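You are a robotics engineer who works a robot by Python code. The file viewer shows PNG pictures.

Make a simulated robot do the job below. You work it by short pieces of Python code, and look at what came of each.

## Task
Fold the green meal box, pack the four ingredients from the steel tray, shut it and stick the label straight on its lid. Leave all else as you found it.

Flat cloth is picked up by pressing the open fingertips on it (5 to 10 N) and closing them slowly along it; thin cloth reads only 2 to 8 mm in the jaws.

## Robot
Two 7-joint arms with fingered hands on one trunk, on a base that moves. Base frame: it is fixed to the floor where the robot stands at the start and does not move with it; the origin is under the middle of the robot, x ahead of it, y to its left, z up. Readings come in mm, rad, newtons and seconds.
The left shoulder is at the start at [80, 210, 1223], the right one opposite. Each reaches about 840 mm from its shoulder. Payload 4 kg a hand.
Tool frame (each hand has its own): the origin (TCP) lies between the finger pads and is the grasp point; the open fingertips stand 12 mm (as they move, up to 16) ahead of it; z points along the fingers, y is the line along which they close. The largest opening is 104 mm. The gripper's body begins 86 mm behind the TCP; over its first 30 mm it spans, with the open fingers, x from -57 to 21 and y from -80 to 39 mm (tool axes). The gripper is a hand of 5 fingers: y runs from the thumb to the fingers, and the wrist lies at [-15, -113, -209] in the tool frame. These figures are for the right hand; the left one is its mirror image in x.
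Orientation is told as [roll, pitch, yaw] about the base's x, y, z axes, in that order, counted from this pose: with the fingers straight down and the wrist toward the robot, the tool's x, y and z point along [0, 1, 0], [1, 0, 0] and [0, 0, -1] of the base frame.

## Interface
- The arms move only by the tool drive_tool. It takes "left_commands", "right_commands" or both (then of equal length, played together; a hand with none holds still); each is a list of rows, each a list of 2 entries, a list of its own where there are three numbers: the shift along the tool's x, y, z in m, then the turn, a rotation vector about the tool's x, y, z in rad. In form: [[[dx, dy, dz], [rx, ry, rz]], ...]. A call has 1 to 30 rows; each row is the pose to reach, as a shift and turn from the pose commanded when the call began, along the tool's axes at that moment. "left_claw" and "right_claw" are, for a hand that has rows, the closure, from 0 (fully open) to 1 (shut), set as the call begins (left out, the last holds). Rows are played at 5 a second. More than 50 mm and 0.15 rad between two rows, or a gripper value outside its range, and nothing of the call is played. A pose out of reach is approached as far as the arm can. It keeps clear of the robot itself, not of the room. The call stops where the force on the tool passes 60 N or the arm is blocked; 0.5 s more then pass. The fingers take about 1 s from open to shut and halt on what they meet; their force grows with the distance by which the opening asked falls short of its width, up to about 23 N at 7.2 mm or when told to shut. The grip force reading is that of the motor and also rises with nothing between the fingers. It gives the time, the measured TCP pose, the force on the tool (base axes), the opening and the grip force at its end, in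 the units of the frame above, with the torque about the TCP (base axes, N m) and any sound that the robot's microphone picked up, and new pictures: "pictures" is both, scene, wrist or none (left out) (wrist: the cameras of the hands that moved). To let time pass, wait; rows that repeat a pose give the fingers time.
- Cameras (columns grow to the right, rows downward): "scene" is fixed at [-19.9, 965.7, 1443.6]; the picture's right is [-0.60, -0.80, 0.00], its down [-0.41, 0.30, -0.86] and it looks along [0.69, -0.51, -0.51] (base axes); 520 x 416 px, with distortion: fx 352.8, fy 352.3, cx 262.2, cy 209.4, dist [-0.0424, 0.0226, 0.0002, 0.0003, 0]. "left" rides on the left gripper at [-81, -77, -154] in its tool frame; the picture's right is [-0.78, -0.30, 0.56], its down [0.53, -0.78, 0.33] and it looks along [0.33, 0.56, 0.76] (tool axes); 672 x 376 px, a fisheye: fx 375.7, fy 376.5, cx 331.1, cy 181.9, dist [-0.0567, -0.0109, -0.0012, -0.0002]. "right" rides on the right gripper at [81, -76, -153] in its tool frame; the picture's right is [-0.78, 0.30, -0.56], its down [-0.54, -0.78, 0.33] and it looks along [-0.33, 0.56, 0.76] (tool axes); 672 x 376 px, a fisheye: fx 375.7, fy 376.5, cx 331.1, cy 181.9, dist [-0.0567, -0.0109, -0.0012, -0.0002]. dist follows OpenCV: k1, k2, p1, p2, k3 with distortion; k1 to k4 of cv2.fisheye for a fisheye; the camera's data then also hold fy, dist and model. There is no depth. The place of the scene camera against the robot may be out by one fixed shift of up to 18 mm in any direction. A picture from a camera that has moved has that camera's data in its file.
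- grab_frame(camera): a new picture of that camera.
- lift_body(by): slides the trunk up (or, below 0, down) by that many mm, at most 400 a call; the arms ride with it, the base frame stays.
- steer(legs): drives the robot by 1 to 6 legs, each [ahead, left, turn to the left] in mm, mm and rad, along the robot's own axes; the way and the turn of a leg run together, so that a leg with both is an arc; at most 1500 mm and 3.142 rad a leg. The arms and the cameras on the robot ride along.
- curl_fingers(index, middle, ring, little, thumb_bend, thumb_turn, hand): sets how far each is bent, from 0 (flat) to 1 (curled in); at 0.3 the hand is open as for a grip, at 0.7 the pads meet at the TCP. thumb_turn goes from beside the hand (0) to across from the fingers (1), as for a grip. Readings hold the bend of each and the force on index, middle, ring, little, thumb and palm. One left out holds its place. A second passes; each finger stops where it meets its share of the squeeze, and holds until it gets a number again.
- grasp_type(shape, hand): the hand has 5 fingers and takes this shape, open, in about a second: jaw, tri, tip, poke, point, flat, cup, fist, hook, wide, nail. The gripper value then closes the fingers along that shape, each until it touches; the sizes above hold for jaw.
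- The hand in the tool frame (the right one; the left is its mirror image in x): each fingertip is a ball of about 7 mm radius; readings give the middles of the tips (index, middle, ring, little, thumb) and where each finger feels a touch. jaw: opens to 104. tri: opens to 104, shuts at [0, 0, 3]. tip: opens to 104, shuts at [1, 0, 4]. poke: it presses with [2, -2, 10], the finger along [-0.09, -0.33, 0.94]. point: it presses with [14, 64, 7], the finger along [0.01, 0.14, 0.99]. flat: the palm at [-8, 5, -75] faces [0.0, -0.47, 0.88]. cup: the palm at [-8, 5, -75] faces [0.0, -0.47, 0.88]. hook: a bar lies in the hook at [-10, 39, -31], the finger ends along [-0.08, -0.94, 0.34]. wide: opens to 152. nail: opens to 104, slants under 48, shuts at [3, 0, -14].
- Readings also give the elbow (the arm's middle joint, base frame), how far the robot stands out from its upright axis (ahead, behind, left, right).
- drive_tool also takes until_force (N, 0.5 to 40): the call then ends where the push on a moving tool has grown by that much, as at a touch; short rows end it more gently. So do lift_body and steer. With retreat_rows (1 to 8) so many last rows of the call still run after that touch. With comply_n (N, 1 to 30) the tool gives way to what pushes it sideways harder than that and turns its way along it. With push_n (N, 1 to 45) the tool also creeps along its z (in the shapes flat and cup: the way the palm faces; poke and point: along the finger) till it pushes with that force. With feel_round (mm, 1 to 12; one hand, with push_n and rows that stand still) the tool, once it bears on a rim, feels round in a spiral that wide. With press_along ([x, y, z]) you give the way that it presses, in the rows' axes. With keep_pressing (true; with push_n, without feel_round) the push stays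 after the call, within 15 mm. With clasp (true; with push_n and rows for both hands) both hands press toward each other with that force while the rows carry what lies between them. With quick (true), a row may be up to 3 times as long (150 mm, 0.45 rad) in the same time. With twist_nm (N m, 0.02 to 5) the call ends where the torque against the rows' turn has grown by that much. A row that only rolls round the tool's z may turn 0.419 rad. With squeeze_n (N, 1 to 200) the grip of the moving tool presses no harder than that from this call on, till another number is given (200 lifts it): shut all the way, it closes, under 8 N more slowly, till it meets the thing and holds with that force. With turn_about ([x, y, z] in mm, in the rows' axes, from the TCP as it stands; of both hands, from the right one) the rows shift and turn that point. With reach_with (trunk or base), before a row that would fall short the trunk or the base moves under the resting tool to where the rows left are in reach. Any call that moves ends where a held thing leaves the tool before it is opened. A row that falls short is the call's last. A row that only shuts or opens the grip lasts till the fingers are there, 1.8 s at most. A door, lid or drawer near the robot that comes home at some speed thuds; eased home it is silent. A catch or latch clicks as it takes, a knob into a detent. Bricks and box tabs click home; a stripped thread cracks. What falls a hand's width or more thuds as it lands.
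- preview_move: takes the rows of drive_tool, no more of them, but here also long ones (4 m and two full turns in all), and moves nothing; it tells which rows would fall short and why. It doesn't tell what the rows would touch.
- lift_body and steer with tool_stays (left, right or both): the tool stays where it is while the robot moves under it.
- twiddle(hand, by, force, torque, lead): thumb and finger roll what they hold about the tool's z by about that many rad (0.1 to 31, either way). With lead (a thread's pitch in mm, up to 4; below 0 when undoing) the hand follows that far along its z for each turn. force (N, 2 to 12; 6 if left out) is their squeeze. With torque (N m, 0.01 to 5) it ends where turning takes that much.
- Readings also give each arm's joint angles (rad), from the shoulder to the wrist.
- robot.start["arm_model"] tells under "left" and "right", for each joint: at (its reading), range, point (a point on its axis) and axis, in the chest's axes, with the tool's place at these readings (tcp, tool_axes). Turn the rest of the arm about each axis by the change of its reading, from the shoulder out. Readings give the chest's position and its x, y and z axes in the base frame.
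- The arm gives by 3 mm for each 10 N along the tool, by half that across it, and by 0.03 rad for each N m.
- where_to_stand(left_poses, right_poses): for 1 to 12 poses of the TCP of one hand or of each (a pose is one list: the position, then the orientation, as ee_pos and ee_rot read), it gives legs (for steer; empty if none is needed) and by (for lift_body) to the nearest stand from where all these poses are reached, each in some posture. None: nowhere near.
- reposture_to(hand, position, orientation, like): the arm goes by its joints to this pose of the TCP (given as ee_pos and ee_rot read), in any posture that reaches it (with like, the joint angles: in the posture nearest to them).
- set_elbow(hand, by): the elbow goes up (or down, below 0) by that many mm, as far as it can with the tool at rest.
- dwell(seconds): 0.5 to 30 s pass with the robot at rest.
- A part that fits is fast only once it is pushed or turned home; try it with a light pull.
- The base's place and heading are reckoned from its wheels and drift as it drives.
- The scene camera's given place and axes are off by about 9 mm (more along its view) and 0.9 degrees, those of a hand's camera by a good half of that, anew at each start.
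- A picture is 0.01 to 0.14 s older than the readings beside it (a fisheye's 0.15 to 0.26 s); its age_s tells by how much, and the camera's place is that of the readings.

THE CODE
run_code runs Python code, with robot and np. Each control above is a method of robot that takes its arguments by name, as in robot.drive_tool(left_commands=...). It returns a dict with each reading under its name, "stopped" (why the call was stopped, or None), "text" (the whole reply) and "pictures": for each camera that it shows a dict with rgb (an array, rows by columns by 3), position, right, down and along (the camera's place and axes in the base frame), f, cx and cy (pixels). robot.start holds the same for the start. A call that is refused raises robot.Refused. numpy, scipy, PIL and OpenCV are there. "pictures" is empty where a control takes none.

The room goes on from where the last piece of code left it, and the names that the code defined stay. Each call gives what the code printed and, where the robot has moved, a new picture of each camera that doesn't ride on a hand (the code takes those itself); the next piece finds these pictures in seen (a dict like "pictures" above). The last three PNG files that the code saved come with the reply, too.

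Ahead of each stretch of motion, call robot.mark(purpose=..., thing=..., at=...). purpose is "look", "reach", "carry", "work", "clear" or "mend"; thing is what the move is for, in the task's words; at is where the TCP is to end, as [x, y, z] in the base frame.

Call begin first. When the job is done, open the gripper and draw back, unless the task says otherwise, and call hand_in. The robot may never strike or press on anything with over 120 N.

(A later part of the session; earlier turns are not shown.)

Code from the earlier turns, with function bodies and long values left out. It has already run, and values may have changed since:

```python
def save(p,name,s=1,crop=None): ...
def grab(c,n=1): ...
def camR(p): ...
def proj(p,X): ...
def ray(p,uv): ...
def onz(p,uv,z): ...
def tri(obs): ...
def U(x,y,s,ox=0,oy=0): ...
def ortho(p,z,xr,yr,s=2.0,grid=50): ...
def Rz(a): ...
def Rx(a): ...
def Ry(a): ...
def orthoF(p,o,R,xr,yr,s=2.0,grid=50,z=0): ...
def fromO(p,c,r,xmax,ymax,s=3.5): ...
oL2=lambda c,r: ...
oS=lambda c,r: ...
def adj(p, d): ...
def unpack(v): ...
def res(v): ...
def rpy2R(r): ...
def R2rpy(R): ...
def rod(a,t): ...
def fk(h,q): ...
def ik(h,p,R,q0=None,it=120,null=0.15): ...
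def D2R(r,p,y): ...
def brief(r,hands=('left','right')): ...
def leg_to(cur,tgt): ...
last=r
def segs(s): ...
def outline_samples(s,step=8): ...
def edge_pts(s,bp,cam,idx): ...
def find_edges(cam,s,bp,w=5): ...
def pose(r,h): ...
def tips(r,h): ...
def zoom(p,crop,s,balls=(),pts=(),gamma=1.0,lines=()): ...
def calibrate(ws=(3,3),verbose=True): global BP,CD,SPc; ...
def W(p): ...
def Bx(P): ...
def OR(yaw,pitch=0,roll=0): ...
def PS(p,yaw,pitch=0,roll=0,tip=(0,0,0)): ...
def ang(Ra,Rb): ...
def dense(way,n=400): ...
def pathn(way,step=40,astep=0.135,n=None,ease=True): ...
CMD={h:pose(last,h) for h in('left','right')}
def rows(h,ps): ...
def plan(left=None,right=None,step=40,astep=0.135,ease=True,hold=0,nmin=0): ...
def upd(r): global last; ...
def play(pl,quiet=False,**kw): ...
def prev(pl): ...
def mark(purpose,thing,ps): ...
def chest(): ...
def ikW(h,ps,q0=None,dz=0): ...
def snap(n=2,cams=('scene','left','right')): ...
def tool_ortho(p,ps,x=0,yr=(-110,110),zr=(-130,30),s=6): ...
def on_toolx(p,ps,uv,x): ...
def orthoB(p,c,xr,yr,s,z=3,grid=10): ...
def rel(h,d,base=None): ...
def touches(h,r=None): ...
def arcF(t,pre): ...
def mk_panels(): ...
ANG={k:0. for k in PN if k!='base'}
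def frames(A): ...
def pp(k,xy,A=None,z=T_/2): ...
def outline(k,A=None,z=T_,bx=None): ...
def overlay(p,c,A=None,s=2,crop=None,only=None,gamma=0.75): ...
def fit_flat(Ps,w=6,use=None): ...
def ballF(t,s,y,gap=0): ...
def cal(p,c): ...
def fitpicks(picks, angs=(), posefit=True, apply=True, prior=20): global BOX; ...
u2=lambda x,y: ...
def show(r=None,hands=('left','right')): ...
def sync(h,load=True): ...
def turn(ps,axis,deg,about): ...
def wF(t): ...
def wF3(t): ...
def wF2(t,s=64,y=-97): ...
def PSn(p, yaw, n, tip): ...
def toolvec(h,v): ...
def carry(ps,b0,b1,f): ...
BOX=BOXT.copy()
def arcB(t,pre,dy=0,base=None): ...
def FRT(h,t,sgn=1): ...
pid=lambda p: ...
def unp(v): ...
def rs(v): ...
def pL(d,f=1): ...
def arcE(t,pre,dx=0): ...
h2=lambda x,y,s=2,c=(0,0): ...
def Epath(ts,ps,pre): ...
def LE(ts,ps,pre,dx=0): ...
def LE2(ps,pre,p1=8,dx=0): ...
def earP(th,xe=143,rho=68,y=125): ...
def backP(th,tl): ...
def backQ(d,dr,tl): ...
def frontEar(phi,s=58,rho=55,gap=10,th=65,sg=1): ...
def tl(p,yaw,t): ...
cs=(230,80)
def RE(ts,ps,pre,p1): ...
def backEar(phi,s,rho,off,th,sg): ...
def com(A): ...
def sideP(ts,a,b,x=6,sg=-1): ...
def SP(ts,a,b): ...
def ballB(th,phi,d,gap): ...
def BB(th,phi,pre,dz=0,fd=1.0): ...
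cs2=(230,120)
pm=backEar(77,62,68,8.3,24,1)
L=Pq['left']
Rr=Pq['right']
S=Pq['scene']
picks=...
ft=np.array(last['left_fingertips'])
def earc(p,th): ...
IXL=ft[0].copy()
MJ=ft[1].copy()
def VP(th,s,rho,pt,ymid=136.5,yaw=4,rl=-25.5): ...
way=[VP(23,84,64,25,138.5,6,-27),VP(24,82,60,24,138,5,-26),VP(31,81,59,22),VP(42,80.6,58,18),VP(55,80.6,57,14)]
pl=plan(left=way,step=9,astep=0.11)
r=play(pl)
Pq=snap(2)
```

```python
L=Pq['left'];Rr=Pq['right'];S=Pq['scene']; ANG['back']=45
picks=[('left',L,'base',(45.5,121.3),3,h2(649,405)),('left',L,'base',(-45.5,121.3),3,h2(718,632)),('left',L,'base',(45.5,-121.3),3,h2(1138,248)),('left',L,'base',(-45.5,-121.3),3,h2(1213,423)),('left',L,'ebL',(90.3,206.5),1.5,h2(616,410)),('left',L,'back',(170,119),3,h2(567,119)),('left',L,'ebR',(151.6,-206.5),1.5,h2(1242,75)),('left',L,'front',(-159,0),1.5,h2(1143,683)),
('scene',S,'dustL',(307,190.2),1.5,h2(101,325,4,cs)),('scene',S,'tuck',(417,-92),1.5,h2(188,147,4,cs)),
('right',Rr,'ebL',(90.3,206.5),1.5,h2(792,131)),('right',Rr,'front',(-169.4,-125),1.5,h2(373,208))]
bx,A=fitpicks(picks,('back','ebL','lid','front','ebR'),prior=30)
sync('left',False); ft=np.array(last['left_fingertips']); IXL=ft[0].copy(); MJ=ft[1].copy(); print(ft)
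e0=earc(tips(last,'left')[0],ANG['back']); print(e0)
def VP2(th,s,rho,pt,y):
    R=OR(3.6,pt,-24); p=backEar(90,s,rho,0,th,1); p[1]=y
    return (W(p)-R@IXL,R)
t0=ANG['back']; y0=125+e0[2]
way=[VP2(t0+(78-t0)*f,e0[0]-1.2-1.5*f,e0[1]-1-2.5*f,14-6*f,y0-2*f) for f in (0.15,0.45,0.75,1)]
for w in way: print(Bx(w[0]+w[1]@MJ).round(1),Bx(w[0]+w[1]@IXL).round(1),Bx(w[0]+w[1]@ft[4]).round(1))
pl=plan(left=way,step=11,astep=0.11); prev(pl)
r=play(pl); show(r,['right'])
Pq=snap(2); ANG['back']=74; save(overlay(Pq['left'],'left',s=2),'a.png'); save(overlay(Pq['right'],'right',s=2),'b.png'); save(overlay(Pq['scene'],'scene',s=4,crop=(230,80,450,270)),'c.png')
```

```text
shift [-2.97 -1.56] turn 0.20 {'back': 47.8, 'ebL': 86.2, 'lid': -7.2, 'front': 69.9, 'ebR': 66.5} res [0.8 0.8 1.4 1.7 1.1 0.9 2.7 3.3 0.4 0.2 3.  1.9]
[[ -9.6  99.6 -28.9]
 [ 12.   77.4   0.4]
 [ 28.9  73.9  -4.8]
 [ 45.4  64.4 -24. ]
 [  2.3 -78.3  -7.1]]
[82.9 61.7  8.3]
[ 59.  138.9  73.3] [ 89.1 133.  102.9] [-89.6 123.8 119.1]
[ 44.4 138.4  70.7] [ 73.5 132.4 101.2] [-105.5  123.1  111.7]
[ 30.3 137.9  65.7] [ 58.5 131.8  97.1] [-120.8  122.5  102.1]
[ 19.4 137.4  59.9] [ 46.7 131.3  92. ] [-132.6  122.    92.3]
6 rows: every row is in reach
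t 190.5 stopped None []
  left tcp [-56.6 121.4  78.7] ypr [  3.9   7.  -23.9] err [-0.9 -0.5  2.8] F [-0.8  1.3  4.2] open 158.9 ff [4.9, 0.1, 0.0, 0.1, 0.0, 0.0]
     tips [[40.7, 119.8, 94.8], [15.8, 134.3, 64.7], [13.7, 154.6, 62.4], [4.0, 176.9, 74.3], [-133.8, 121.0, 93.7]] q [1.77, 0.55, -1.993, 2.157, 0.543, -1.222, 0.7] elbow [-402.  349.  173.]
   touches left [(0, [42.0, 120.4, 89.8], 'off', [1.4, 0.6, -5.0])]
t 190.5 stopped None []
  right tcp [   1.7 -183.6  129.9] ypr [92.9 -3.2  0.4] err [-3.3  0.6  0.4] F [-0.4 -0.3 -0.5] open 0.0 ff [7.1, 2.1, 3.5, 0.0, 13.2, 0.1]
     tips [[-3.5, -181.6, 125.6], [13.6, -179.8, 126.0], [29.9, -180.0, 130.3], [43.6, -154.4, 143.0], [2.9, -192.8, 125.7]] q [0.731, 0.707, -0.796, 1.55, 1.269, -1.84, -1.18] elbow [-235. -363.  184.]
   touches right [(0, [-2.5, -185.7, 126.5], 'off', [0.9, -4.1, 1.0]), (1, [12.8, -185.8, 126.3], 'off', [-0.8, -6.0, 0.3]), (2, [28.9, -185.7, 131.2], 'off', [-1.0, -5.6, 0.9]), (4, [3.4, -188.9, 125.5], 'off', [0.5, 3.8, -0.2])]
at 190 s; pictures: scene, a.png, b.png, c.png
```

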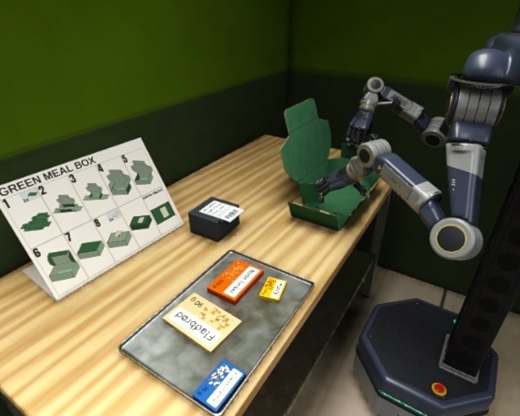

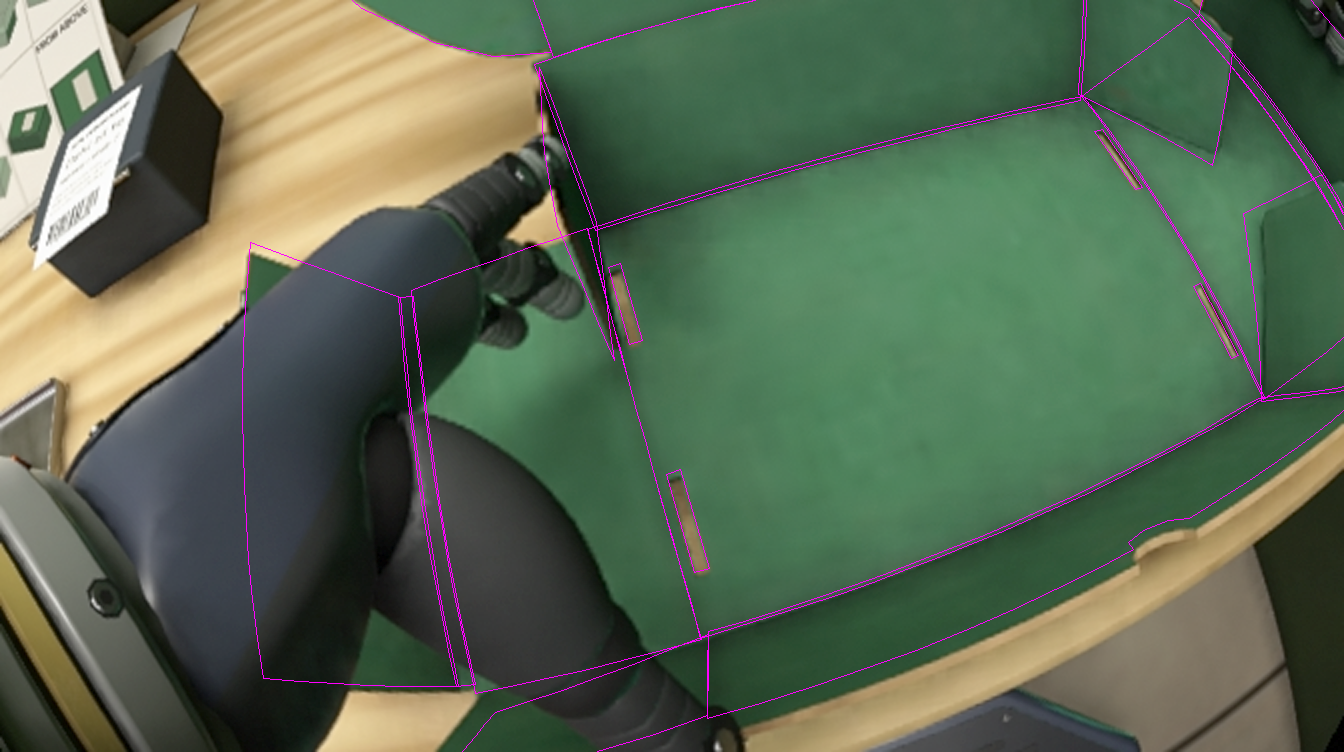

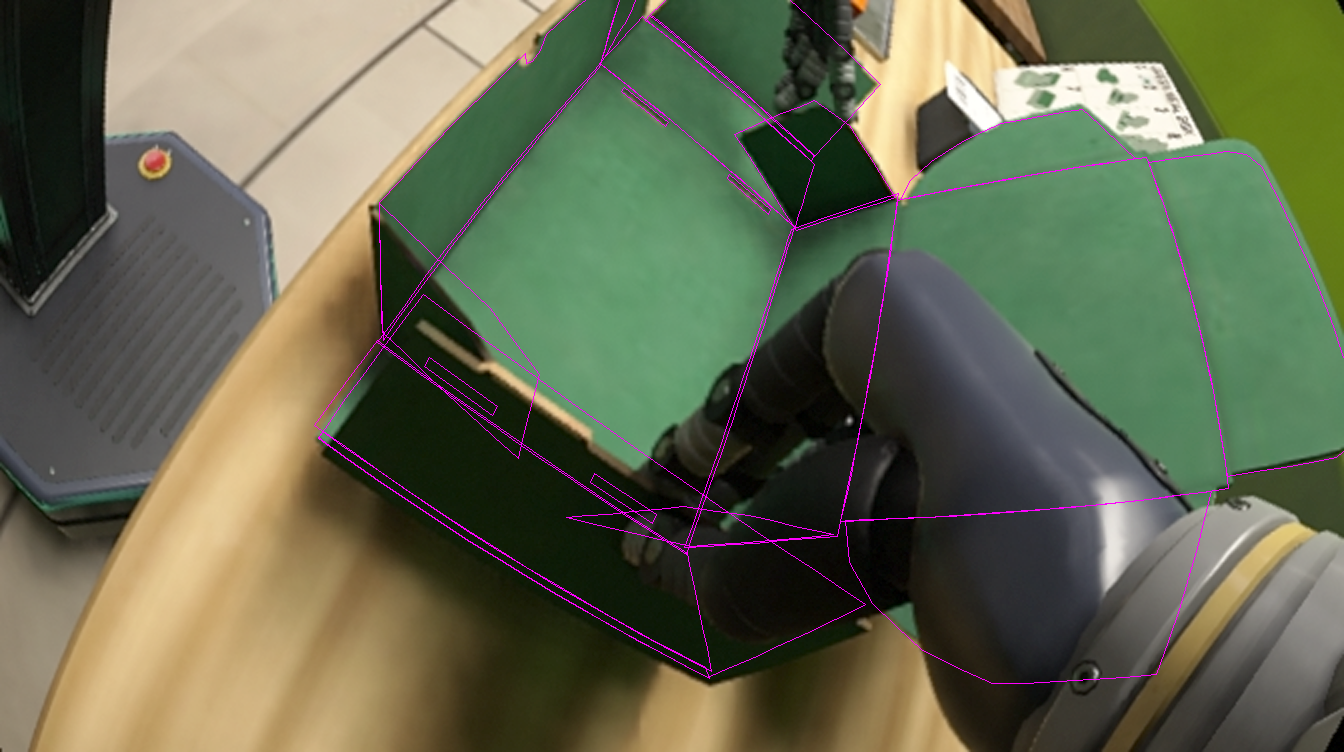

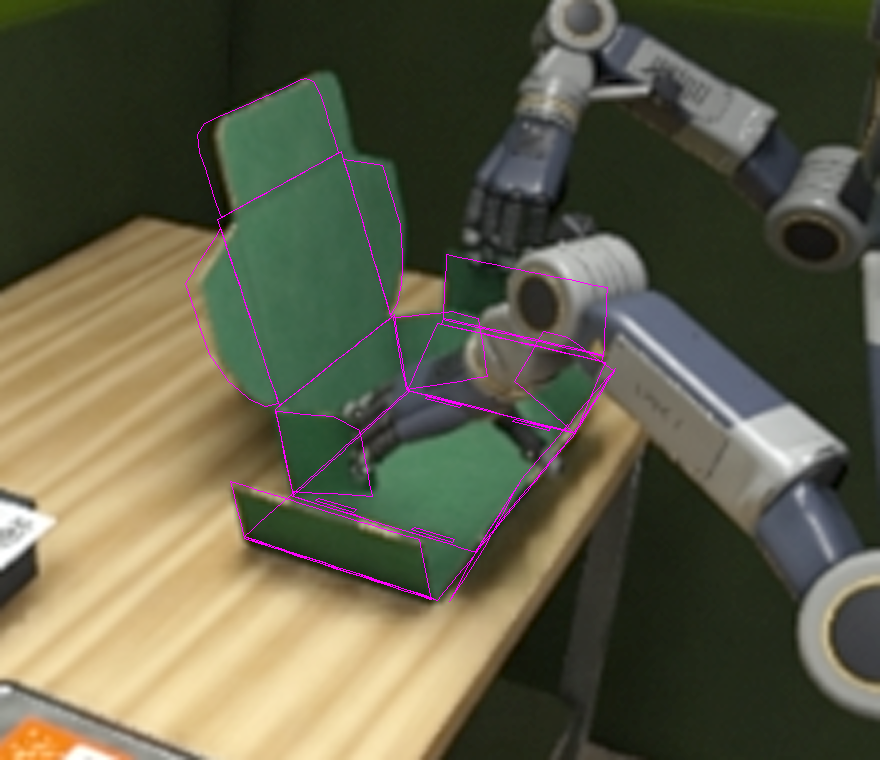

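```python
print(last['left_fingertips'])
IXL=np.array(last['left_fingertips'][0]); cI=Bx(CMD['left'][0]+CMD['left'][1]@IXL); print(cI)
w1=PS((29,121.5,86),4,6,-20,tip=IXL); w2=PS((19.5,123,77),4,5,-16,tip=IXL)
pl=plan(left=[w1,w2],step=7,astep=0.06); prev(pl)
r=play(pl); show(r,['right']); print(last['left_fingertips'])
Pq=snap(2); ANG['back']=90; ANG['ebL']=93; ANG['lid']=0; save(overlay(Pq['left'],'left',s=2),'a.png'); save(overlay(Pq['right'],'right',s=2),'b.png'); save(overlay(Pq['scene'],'scene',s=4,crop=(230,80,450,270)),'c.png')
```

```text
[[-18.8, 94.3, -22.1], [9.3, 74.3, 1.3], [28.9, 73.9, -4.8], [45.4, 64.4, -24.0], [2.3, -78.3, -7.1]]
[ 41.87 119.8   90.34]
6 rows: every row is in reach
t 192.2 stopped None []
  left tcp [-77.3 127.4  59.8] ypr [  4.4   5.3 -16.2] err [ 0.  -0.8  0.9] F [-0.5  0.2 -0.5] open 158.0 ff [0.0, 0.1, 0.1, 0.0, 0.0, 0.0]
     tips [[17.5, 130.0, 74.8], [-3.9, 143.6, 49.2], [-6.5, 162.0, 49.5], [-16.3, 182.5, 64.2], [-154.8, 125.6, 73.2]] q [1.679, 0.737, -2.162, 2.21, 0.344, -1.152, 0.955] elbow [-387.  399.  208.]
t 192.2 stopped None []
  right tcp [   1.9 -183.4  130. ] ypr [92.9 -3.2  0.4] err [-3.   0.7  0.5] F [ 0.1 -0.8  0.3] open 0.0 ff [7.6, 2.2, 2.6, 0.0, 12.7, 0.0]
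     tips [[-3.2, -181.5, 125.7], [13.8, -179.7, 126.1], [28.8, -179.8, 129.4], [43.9, -154.3, 143.1], [3.2, -192.7, 126.3]] q [0.731, 0.705, -0.796, 1.553, 1.271, -1.841, -1.178] elbow [-235. -363.  184.]
   touches right [(0, [-2.5, -185.0, 126.5], 'off', [0.7, -3.5, 0.8]), (1, [12.3, -185.3, 126.6], 'off', [-1.5, -5.6, 0.5]), (2, [28.7, -185.3, 130.8], 'off', [-0.1, -5.5, 1.4]), (4, [3.3, -188.3, 125.5], 'off', [0.1, 4.4, -0.8])]
[[-11.1, 92.9, -21.5], [11.1, 75.1, 0.6], [28.9, 73.9, -4.8], [45.4, 64.4, -24.0], [2.3, -78.3, -7.1]]
at 192 s; pictures: scene, a.png, b.png, c.png
```

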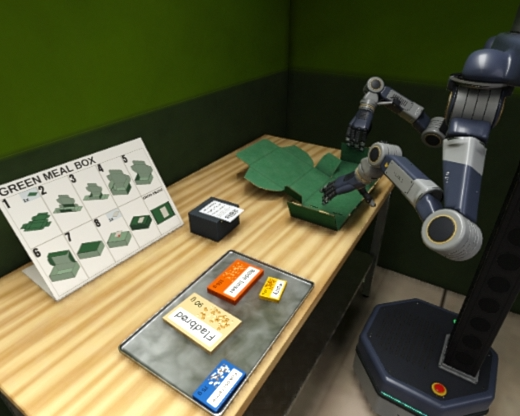

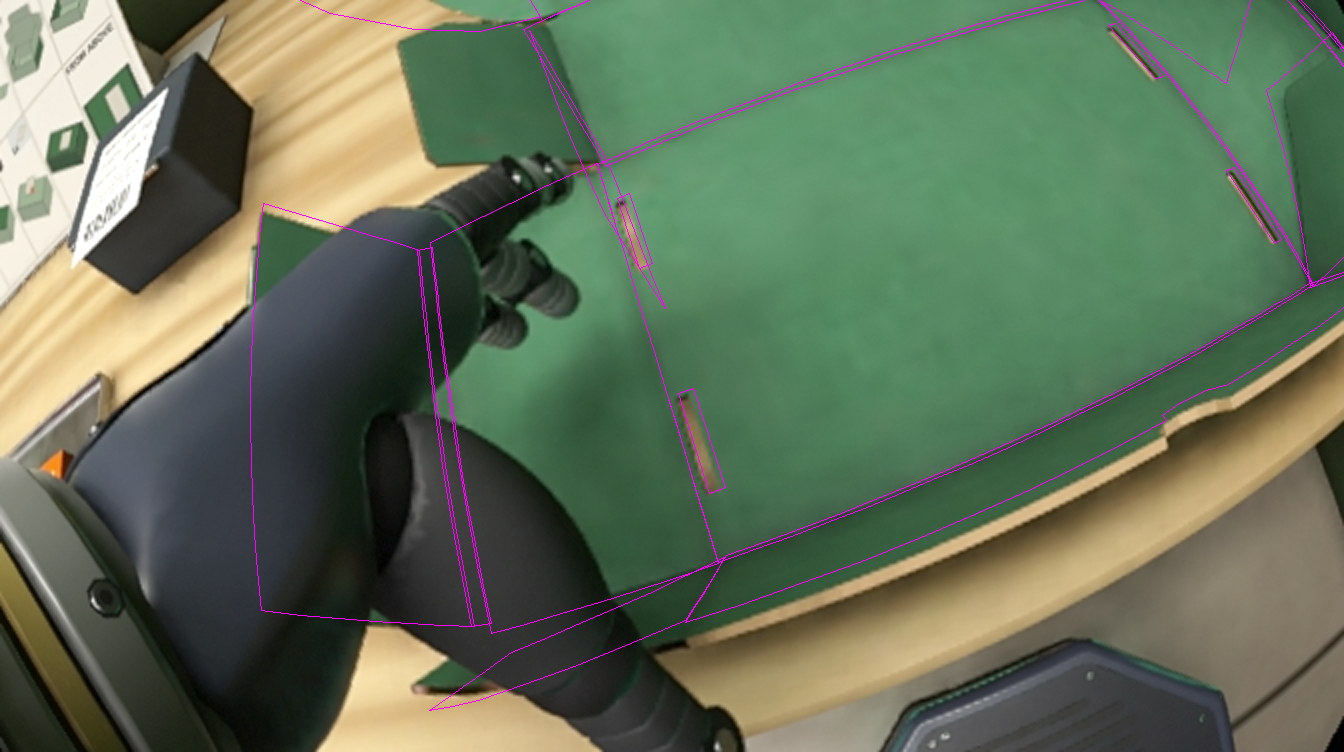

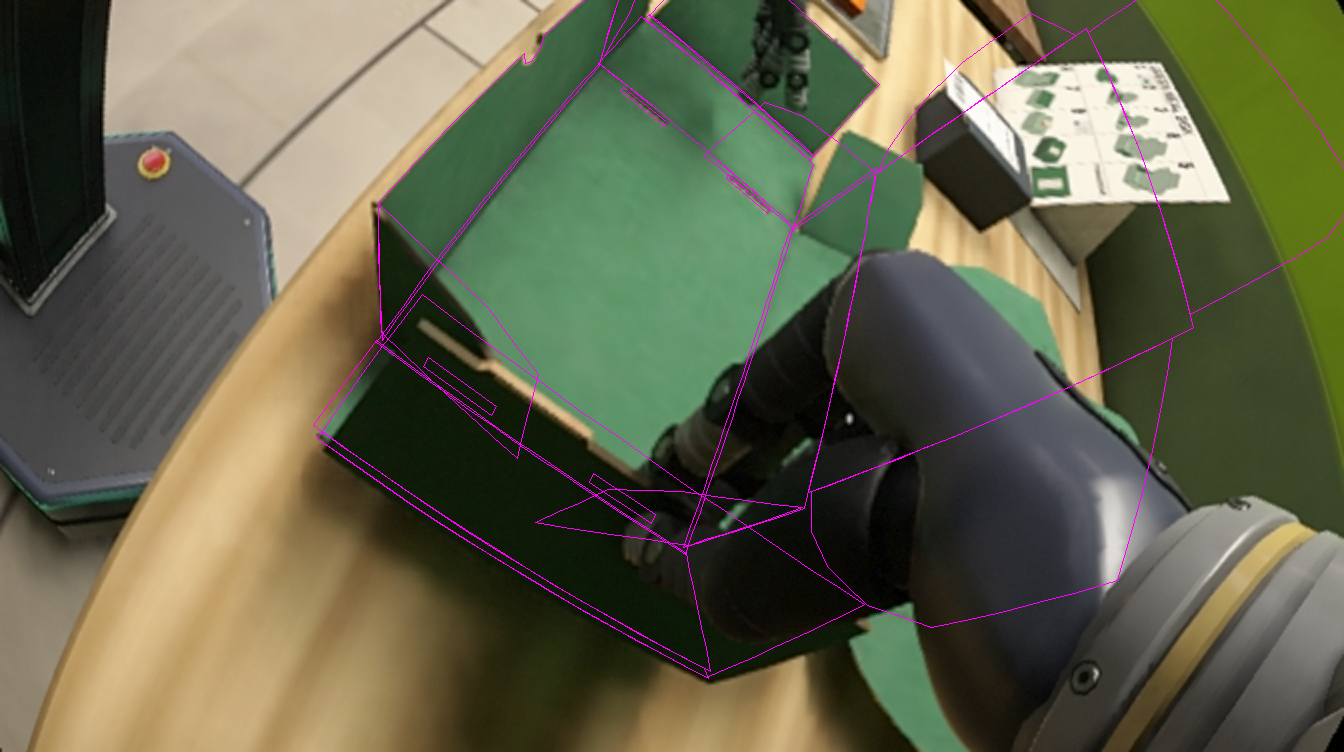

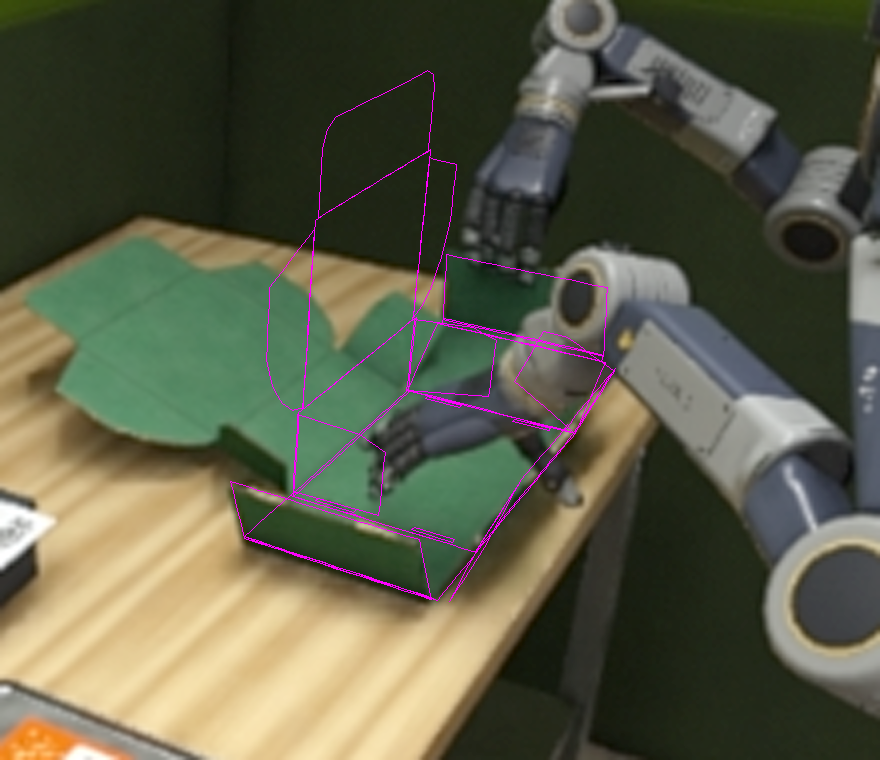

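```python
L=Pq['left'];Rr=Pq['right'];S=Pq['scene']; ANG.update(back=20,ebL=58)
picks=[('left',L,'base',(45.5,121.3),3,h2(634,234)),('left',L,'base',(-45.5,121.3),3,h2(699,443)),('left',L,'base',(45.5,-121.3),3,h2(1132,53)),('left',L,'base',(-45.5,-121.3),3,h2(1251,207)),('left',L,'ebL',(90.3,206.5),1.5,h2(430,165)),('left',L,'ebL',(151.6,206.5),1.5,h2(397,43)),('left',L,'front',(-159,0),1.5,h2(1195,413)),
('scene',S,'dustL',(307,190.2),1.5,h2(57,388,4,cs)),('scene',S,'tuck',(417,-92),1.5,h2(130,238,4,cs)),
('right',Rr,'ebL',(90.3,206.5),1.5,h2(847,131)),('right',Rr,'ebL',(151.6,206.5),1.5,h2(923,165)),('right',Rr,'front',(-169.4,-125),1.5,h2(375,205)),('right',Rr,'sideR',(-87.5,-211.5),1.5,h2(318,435)),('right',Rr,'inR',(-81,-298),1.5,h2(419,324))]
bx,A=fitpicks(picks,('back','ebL','lid','front','sideR','inR'),prior=30)
sync('left',False); IXL=np.array([-11.2,93.4,-21.4]); MJ=np.array([11.2,78,-0.8])
oV=(4,25,-23); R_=Rz(-BOX[3])@OR(*oV); v=R_@(IXL-MJ); print(v)
th0=ANG['back']; ph0=ANG['ebL']
def MP(phi,s,rho,off,o=oV): return PS(backEar(phi,s,rho,off,th0,1),*o,tip=MJ)
way=[PS((40,140,125),4,10,-19,tip=IXL),PS((110,172,122),4,20,-22,tip=IXL),MP(ph0-3,62,72,17),MP(ph0-3,58,47,14),MP(ph0+3,58,45,8),MP(75,58,45,8),MP(87,58,45,8)]
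for w in way: print(Bx(w[0]+w[1]@MJ).round(1),Bx(w[0]+w[1]@IXL).round(1),earc(w[0]+w[1]@IXL,th0),Bx(w[0]+w[1]@np.array([2.3,-78.3,-7.1])).round(1))
pl=plan(left=way[:4],step=35); prev(pl)
```

```text
shift [0.1  0.42] turn 0.91 {'back': 18.9, 'ebL': 51.4, 'lid': 2.7, 'front': 68.6, 'sideR': 37.2, 'inR': 51.7} res [0.6 2.2 2.9 3.8 1.5 0.2 4.5 1.  0.5 3.5 2.6 1.2 0.  1.3]
[ 26.48 -10.75  18.61]
[ 19.2 153.1 101.3] [ 40. 140. 125.] [ -4.5 132.1  15. ] [-132.3  136.1  137.2]
[ 85.3 183.4 101.4] [110. 172. 122.] [ 60.8 106.6  47. ] [-57.7 167.5 163.5]
[131.9 185.5  61.8] [158.4 174.8  80.4] [93.1 51.5 49.8] [ -5.1 170.2 136.3]
[133.5 166.7  44.7] [160.  155.9  63.3] [89.1 34.8 30.9] [ -3.5 151.4 119.2]
[131.5 157.7  50.5] [158.  147.   69.1] [89.1 40.9 22. ] [ -5.5 142.4 124.9]
[128.5 144.4  59.5] [154.9 133.6  78.1] [89.1 50.4  8.6] [ -8.5 129.  133.9]
[127.5 135.3  62.4] [153.9 124.6  81. ] [89.1 53.5 -0.4] [ -9.5 120.  136.9]
8 rows: every row is in reach
at 192 s; pictures: scene
```

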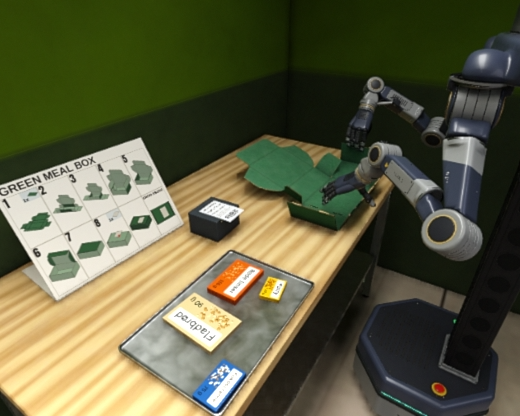

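```python
way=[PS((45,145,128),4,10,-19,tip=IXL),PS((118,180,122),4,20,-22,tip=IXL),MP(ph0-3,59,86,17),MP(ph0-3,58,68,15),MP(ph0+3,58,66,8),MP(70,58,62,8),MP(85,58,54,8),MP(86,57,45,8)]
for w in way: print(Bx(w[0]+w[1]@MJ).round(1),Bx(w[0]+w[1]@IXL).round(1),earc(w[0]+w[1]@IXL,th0))
mark('mend','green meal box: left back ear',way[-1])
pl=plan(left=way[:4],step=36,ease=True); CMD0=CMD['left']; CMD['left']=pl['left'][-1]; pl2=plan(left=way[4:],step=14); CMD['left']=CMD0
pl={'left':pl['left']+pl2['left']}; prev(pl)
r=play(pl); print(last['left_fingertips'])
Pq=snap(2); ANG['ebL']=86; save(overlay(Pq['left'],'left',s=2),'a.png'); save(overlay(Pq['right'],'right',s=2),'b.png'); save(overlay(Pq['scene'],'scene',s=4,crop=(230,80,450,270)),'c.png')
```

```text
[ 24.2 158.1 104.3] [ 45. 145. 128.] [  1.2 133.3  20. ]
[ 93.3 191.4 101.4] [118. 180. 122.] [ 68.4 104.   55. ]
[125.7 194.9  70.7] [152.1 184.1  89.3] [90.1 62.  59.1]
[128.6 181.4  58.9] [155.1 170.6  77.5] [89.1 49.9 45.6]
[126.  170.   66.6] [152.5 159.2  85.2] [89.1 58.  34.2]
[123.9 153.7  72.8] [150.4 143.   91.4] [89.1 64.6 18. ]
[124.7 137.7  70.5] [151.2 126.9  89.1] [89.1 62.1  1.9]
[126.6 136.1  61.9] [153.1 125.4  80.5] [88.1 53.4  0.4]
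13 rows: every row is in reach
t 195.3 stopped None []
  left tcp [ 57.6 120.5  98.5] ypr [  4.1  24.8 -22.6] err [-0.8 -0.2  0.3] F [ 0.2 -0.2  0.3] open 158.0 ff [0.0, 0.5, 0.0, 0.1, 0.0, 0.1]
     tips [[151.9, 125.3, 81.4], [124.2, 135.3, 63.0], [119.6, 153.6, 61.4], [114.2, 175.9, 75.8], [-11.3, 120.4, 136.5]] q [0.888, 0.955, -1.347, 1.602, 1.038, -1.382, 0.885] elbow [-207.  395.  243.]
   touches left [(1, [123.2, 128.0, 62.8], 'off', [-1.0, -7.3, -0.2])]
[[-11.1, 92.9, -21.5], [10.7, 76.2, -0.2], [28.9, 73.9, -4.8], [45.4, 64.4, -24.0], [2.3, -78.3, -7.1]]
at 195 s; pictures: scene, a.png, b.png, c.png
```

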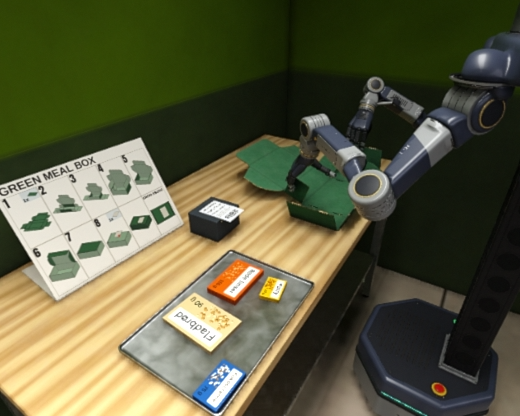

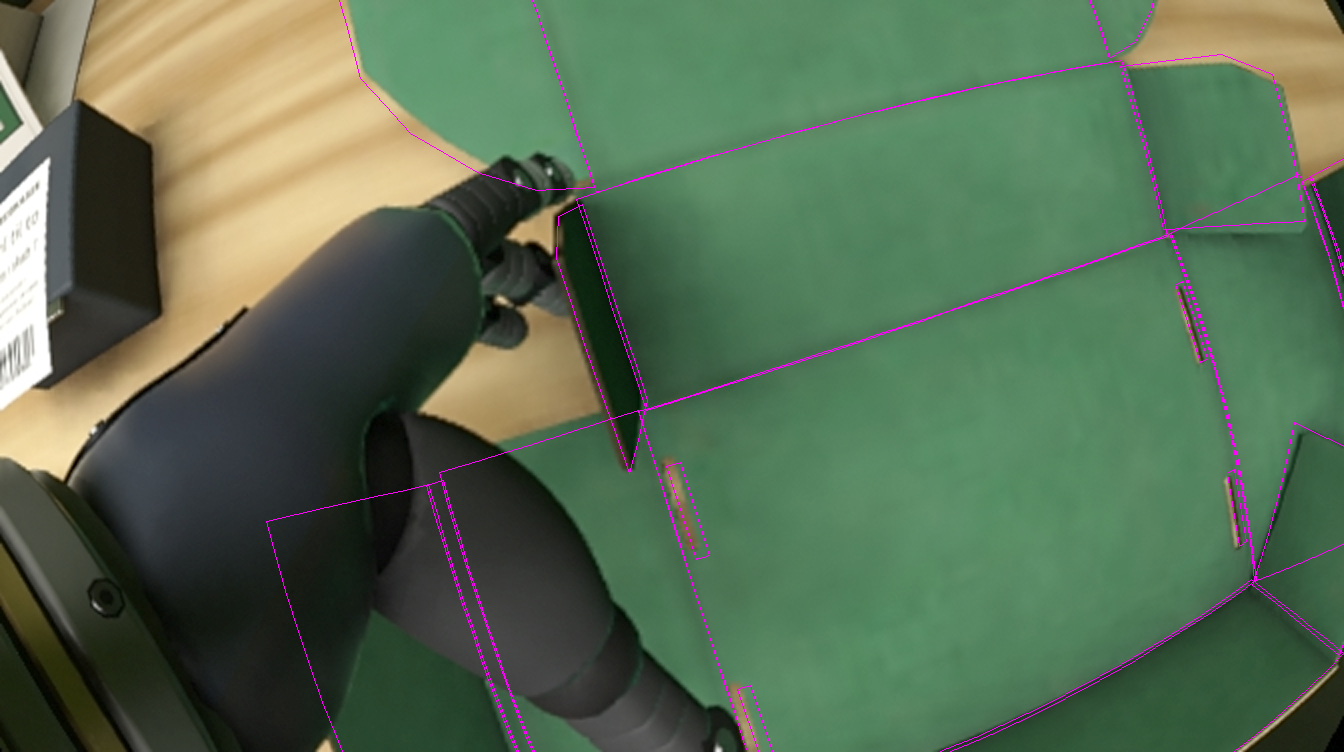

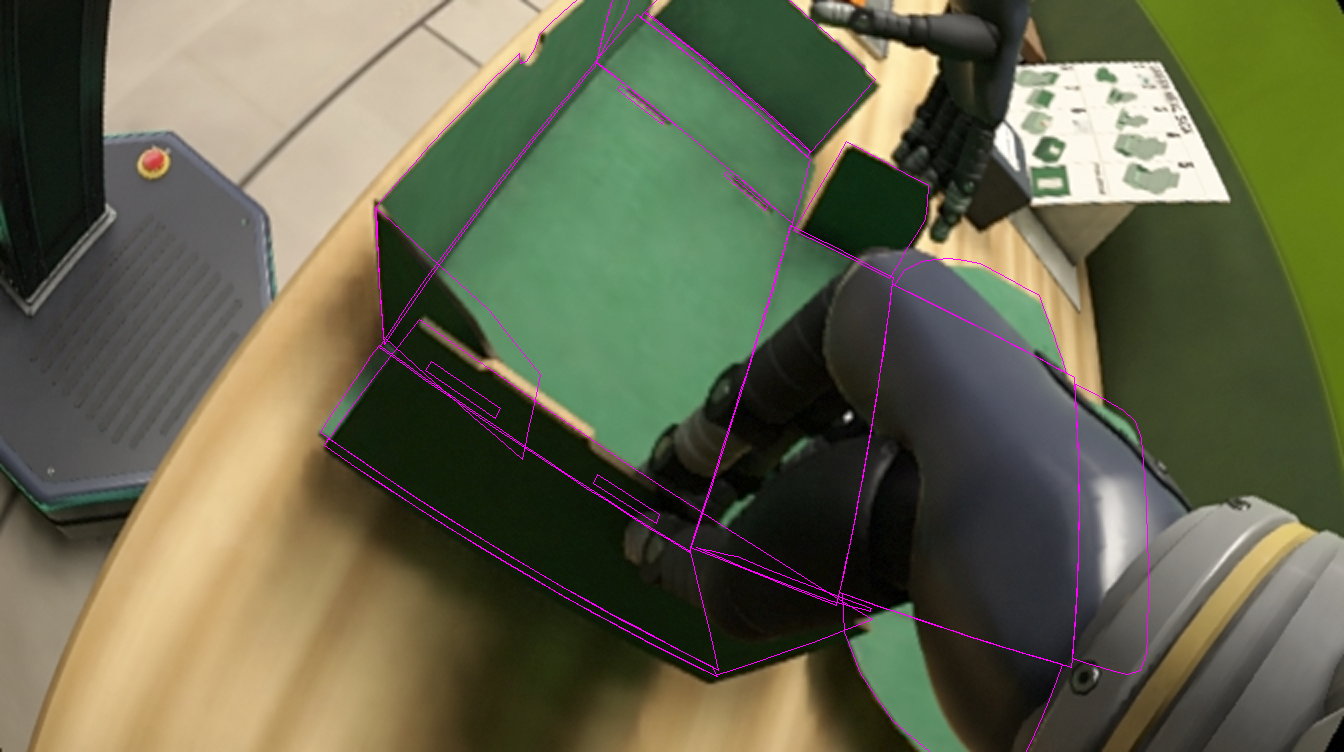

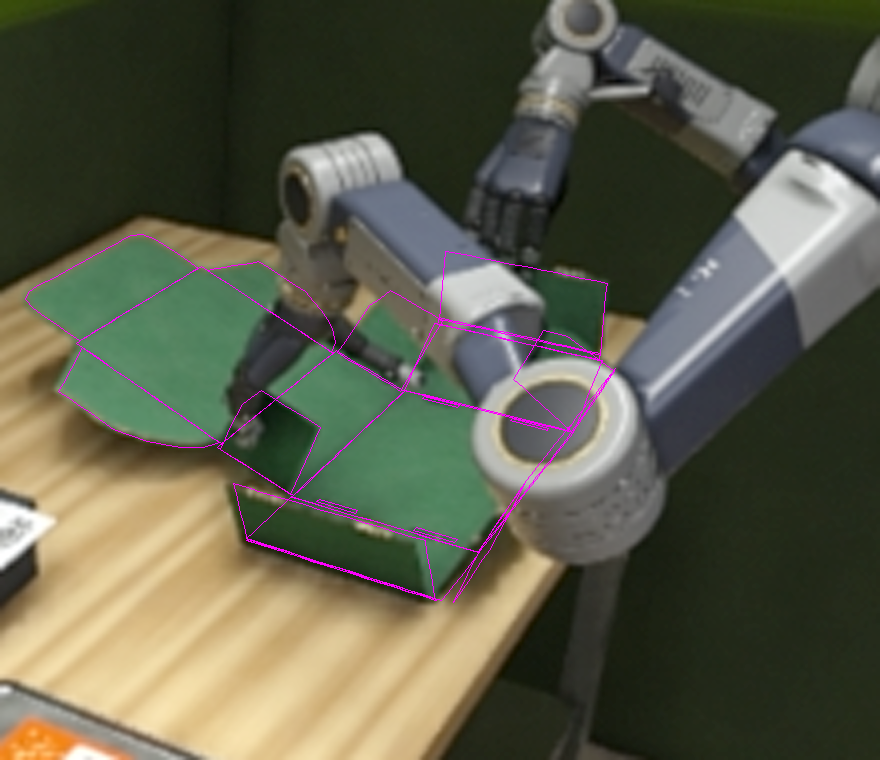

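```python
sync('left',False); ft=np.array(last['left_fingertips']); IXL=ft[0].copy(); MJ=ft[1].copy()
def VP3(th,s,rho,pt,y=125.5):
    R=OR(4,pt,-23); p=backEar(90,s,rho,0,th,1); p[1]=y
    return (W(p)-R@IXL,R)
way=[VP3(19,82.5,52,25),VP3(22,80,50,25),VP3(33,78.5,48,22),VP3(48,77.5,46,17),VP3(63,77.5,45,12)]
for w in way: print(Bx(w[0]+w[1]@MJ).round(1),Bx(w[0]+w[1]@IXL).round(1))
mark('work','green meal box: back wall',VP3(90,78,45,5))
pl=plan(left=way,step=9,astep=0.11); prev(pl)
r=play(pl); print(last['left_fingertips'])
Pq=snap(2); ANG['back']=60; ANG['lid']=-4; save(overlay(Pq['left'],'left',s=2),'a.png'); save(overlay(Pq['right'],'right',s=2),'b.png'); save(overlay(Pq['scene'],'scene',s=4,crop=(230,80,450,270)),'c.png')
```

```text
[120.3 135.3  59.1] [148.1 125.5  77.5]
[114.7 135.3  59.4] [142.4 125.5  77.8]
[ 99.9 135.4  64.7] [126.7 125.5  84.5]
[ 79.7 135.5  67.9] [104.7 125.5  89.9]
[ 59.1 135.7  66.9] [ 82.1 125.5  91. ]
10 rows: every row is in reach
t 197.9 stopped None []
  left tcp [-12.6 120.2  83.6] ypr [  3.8  12.  -23. ] err [ 1.1 -0.5 -3.1] F [ 0.7  0.6 -0.3] open 163.8 ff [0.0, 0.9, 0.0, 0.0, 0.0, 0.1]
     tips [[89.0, 131.0, 91.1], [63.6, 135.3, 65.0], [56.3, 153.3, 61.6], [47.8, 175.5, 74.5], [-88.1, 120.0, 105.4]] q [1.316, 0.735, -1.676, 2.011, 0.696, -1.26, 0.902] elbow [-312.  398.  204.]
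   touches left [(1, [64.1, 130.1, 65.5], 'off', [0.4, -5.2, 0.5])]
[[-7.4, 98.3, -27.8], [10.1, 79.2, -1.9], [28.9, 73.9, -4.8], [45.4, 64.4, -24.0], [2.3, -78.3, -7.1]]
at 198 s; pictures: scene, a.png, b.png, c.png
```

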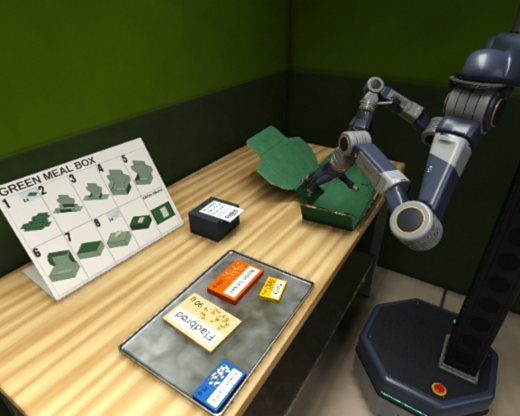

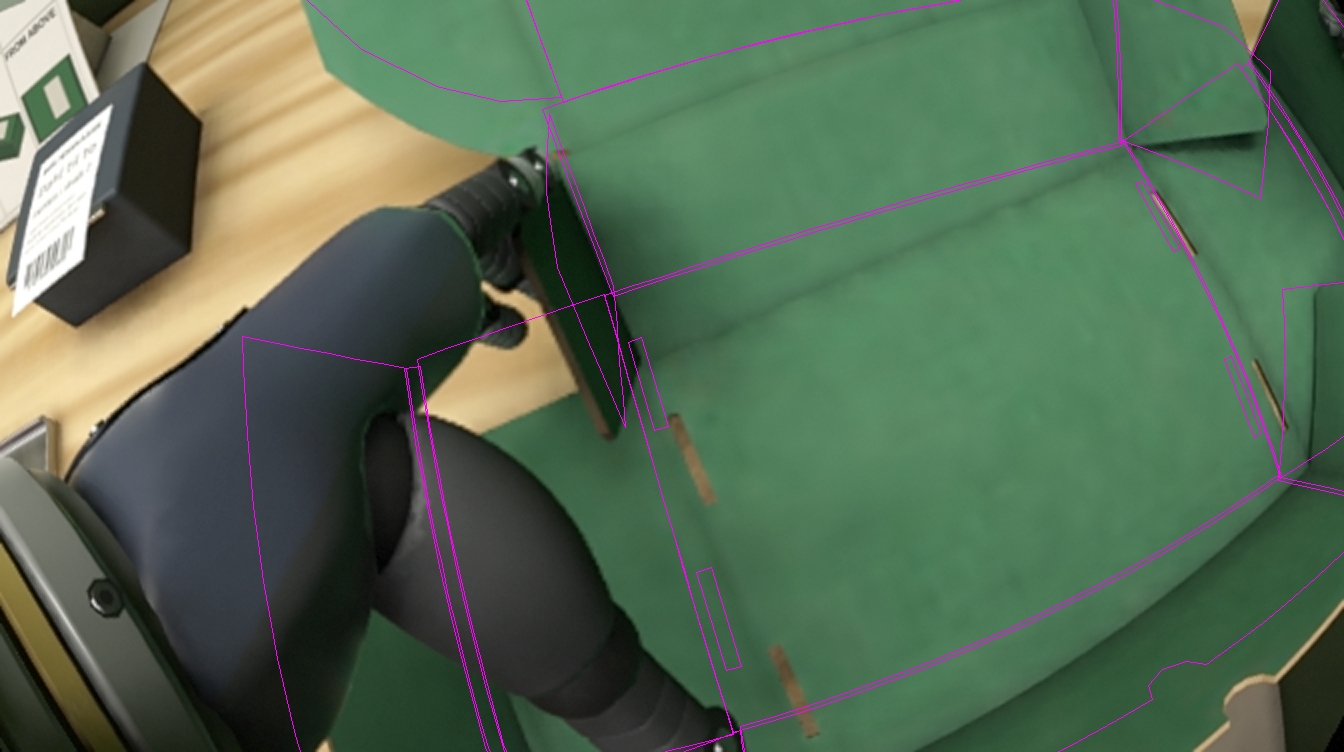

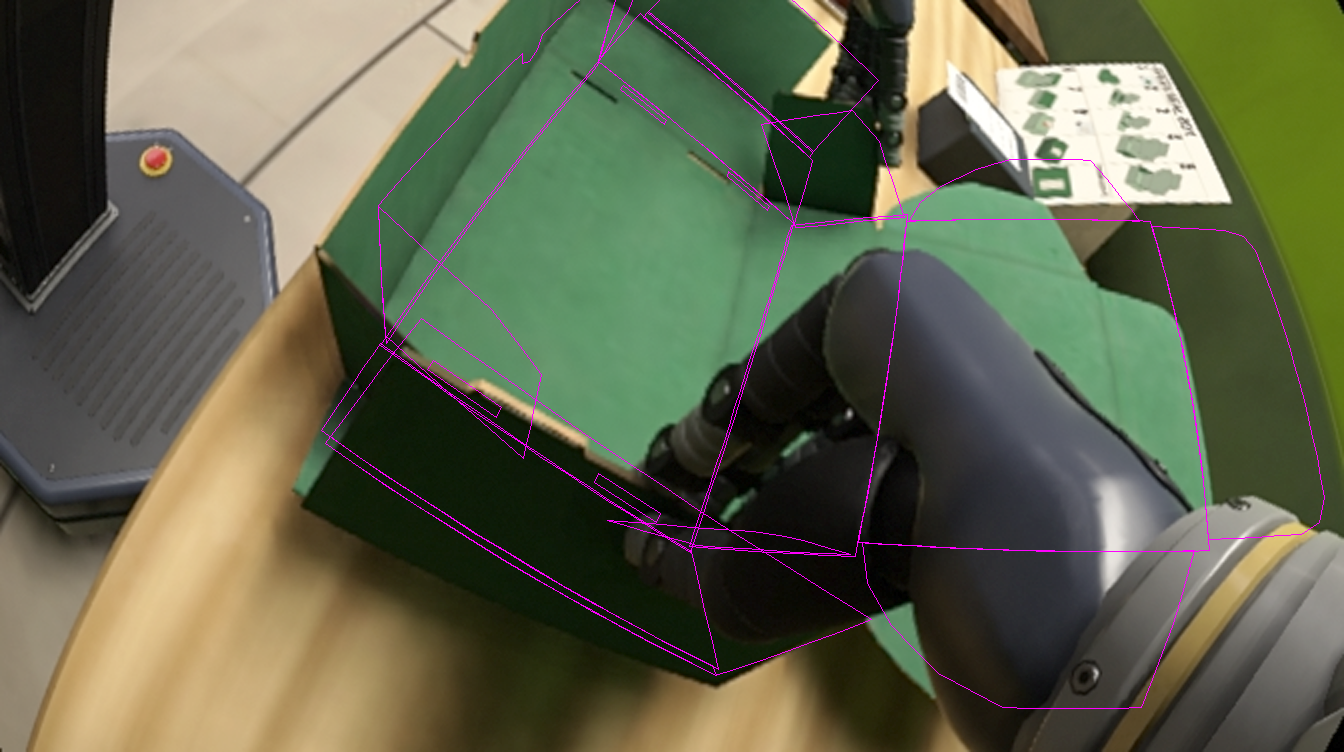

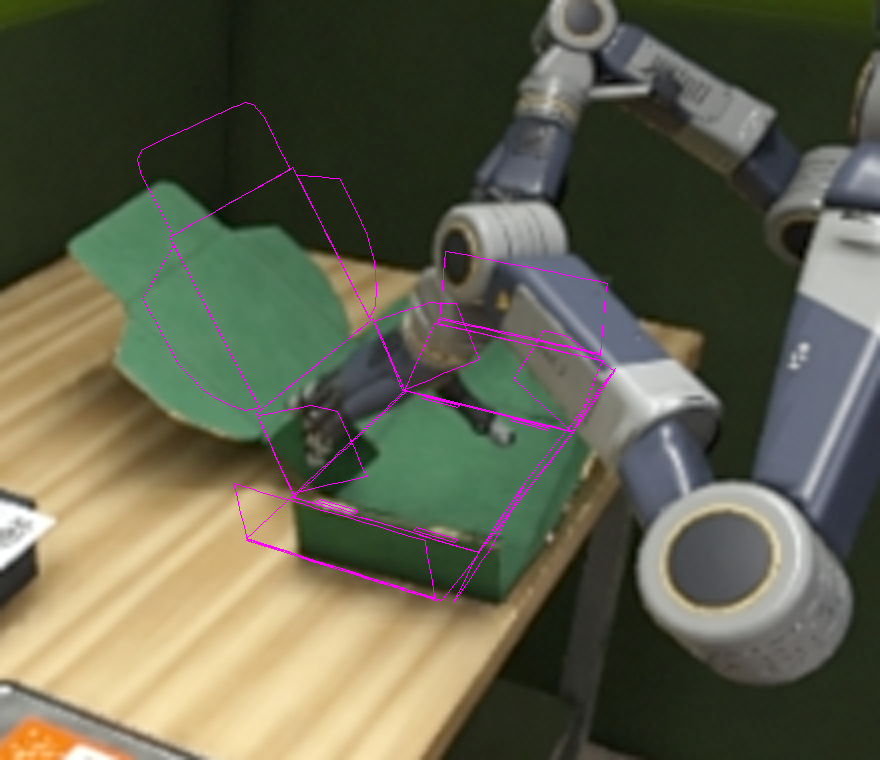

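```python
L=Pq['left'];Rr=Pq['right'];S=Pq['scene']; ANG.update(back=36,ebL=80,lid=0)
picks=[('left',L,'base',(45.5,121.3),3,h2(692,459)),('left',L,'base',(-45.5,121.3),3,h2(794,692)),('left',L,'base',(45.5,-121.3),3,h2(1175,222)),('left',L,'base',(-45.5,-121.3),3,h2(1270,394)),('left',L,'ebL',(90.3,206.5),1.5,h2(610,437)),('left',L,'back',(170,119),3,h2(566,152)),('left',L,'dustL',(245,190.2),1.5,h2(324,70)),('left',L,'front',(-159,0),1.5,h2(1243,683)),
('scene',S,'dustL',(307,190.2),1.5,h2(116,360,4,cs)),('scene',S,'tuck',(417,-92),1.5,h2(157,182,4,cs)),('scene',S,'inL',(81,298),1.5,h2(295,504,4,cs)),
('right',Rr,'ebL',(90.3,206.5),1.5,h2(777,93)),('right',Rr,'front',(-169.4,-125),1.5,h2(319,248)),('right',Rr,'sideR',(-87.5,-211.5),1.5,h2(294,492)),('right',Rr,'inR',(-81,-298),1.5,h2(404,349))]
bx,A=fitpicks(picks,('back','ebL','lid','front','sideR','inR'),prior=100)
show(None); print([earc(p,ANG['back']) for p in tips(last,'left')[:2]])
save(overlay(L,'left',s=5,crop=(210,50,370,240)),'a.png'); save(overlay(Rr,'right',s=6,crop=(360,10,500,130)),'b.png')
```

```text
shift [-19.15 -13.  ] turn 6.54 {'back': 34.6, 'ebL': 79.4, 'lid': 2.8, 'front': 68.1, 'sideR': 37.1, 'inR': 63.2} res [1.6 2.5 0.9 1.  0.1 4.1 2.1 5.3 0.6 1.4 1.9 1.1 2.3 1.  0.2]
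t 197.9 stopped None []
  left tcp [ 21.7 131.5  83.6] ypr [ -2.7  12.  -23. ] err [ 1.1 -0.6 -3.1] F [ 0.8  0.5 -0.3] open 163.8 ff [0.0, 0.9, 0.0, 0.0, 0.0, 0.1]
     tips [[123.9, 130.8, 91.1], [99.1, 137.9, 65.0], [93.9, 156.6, 61.6], [88.0, 179.6, 74.5], [-53.4, 140.0, 105.4]] q [1.316, 0.735, -1.676, 2.011, 0.696, -1.26, 0.902] elbow [-244.  442.  204.]
   touches left [(1, [99.0, 132.7, 65.5], 'off', [-0.1, -5.2, 0.5])]
  right tcp [  -1.6 -172.1  130.2] ypr [85.7 -3.   0.2] err [-3.   0.8  0.7] F [-0.4 -1.6  1.3] open 0.0 ff [6.2, 4.1, 4.0, 0.0, 15.9, 0.0]
     tips [[-7.2, -170.3, 126.3], [10.5, -170.8, 126.8], [25.8, -169.0, 129.4], [43.4, -152.5, 144.9], [-1.6, -183.1, 126.5]] q [0.731, 0.707, -0.798, 1.555, 1.269, -1.843, -1.178] elbow [-257. -322.  183.]
   touches right [(0, [-8.0, -172.9, 132.6], 'off', [-0.8, -2.6, 6.3]), (1, [9.3, -174.1, 128.4], 'off', [-1.1, -3.2, 1.6]), (2, [26.4, -173.2, 131.1], 'off', [0.7, -4.2, 1.7]), (4, [-0.2, -177.8, 126.2], 'off', [1.4, 5.2, -0.3])]
[array([81.2, 52.8,  5.8]), array([46. , 45.4, 12.9])]
at 198 s; pictures: a.png, b.png
```

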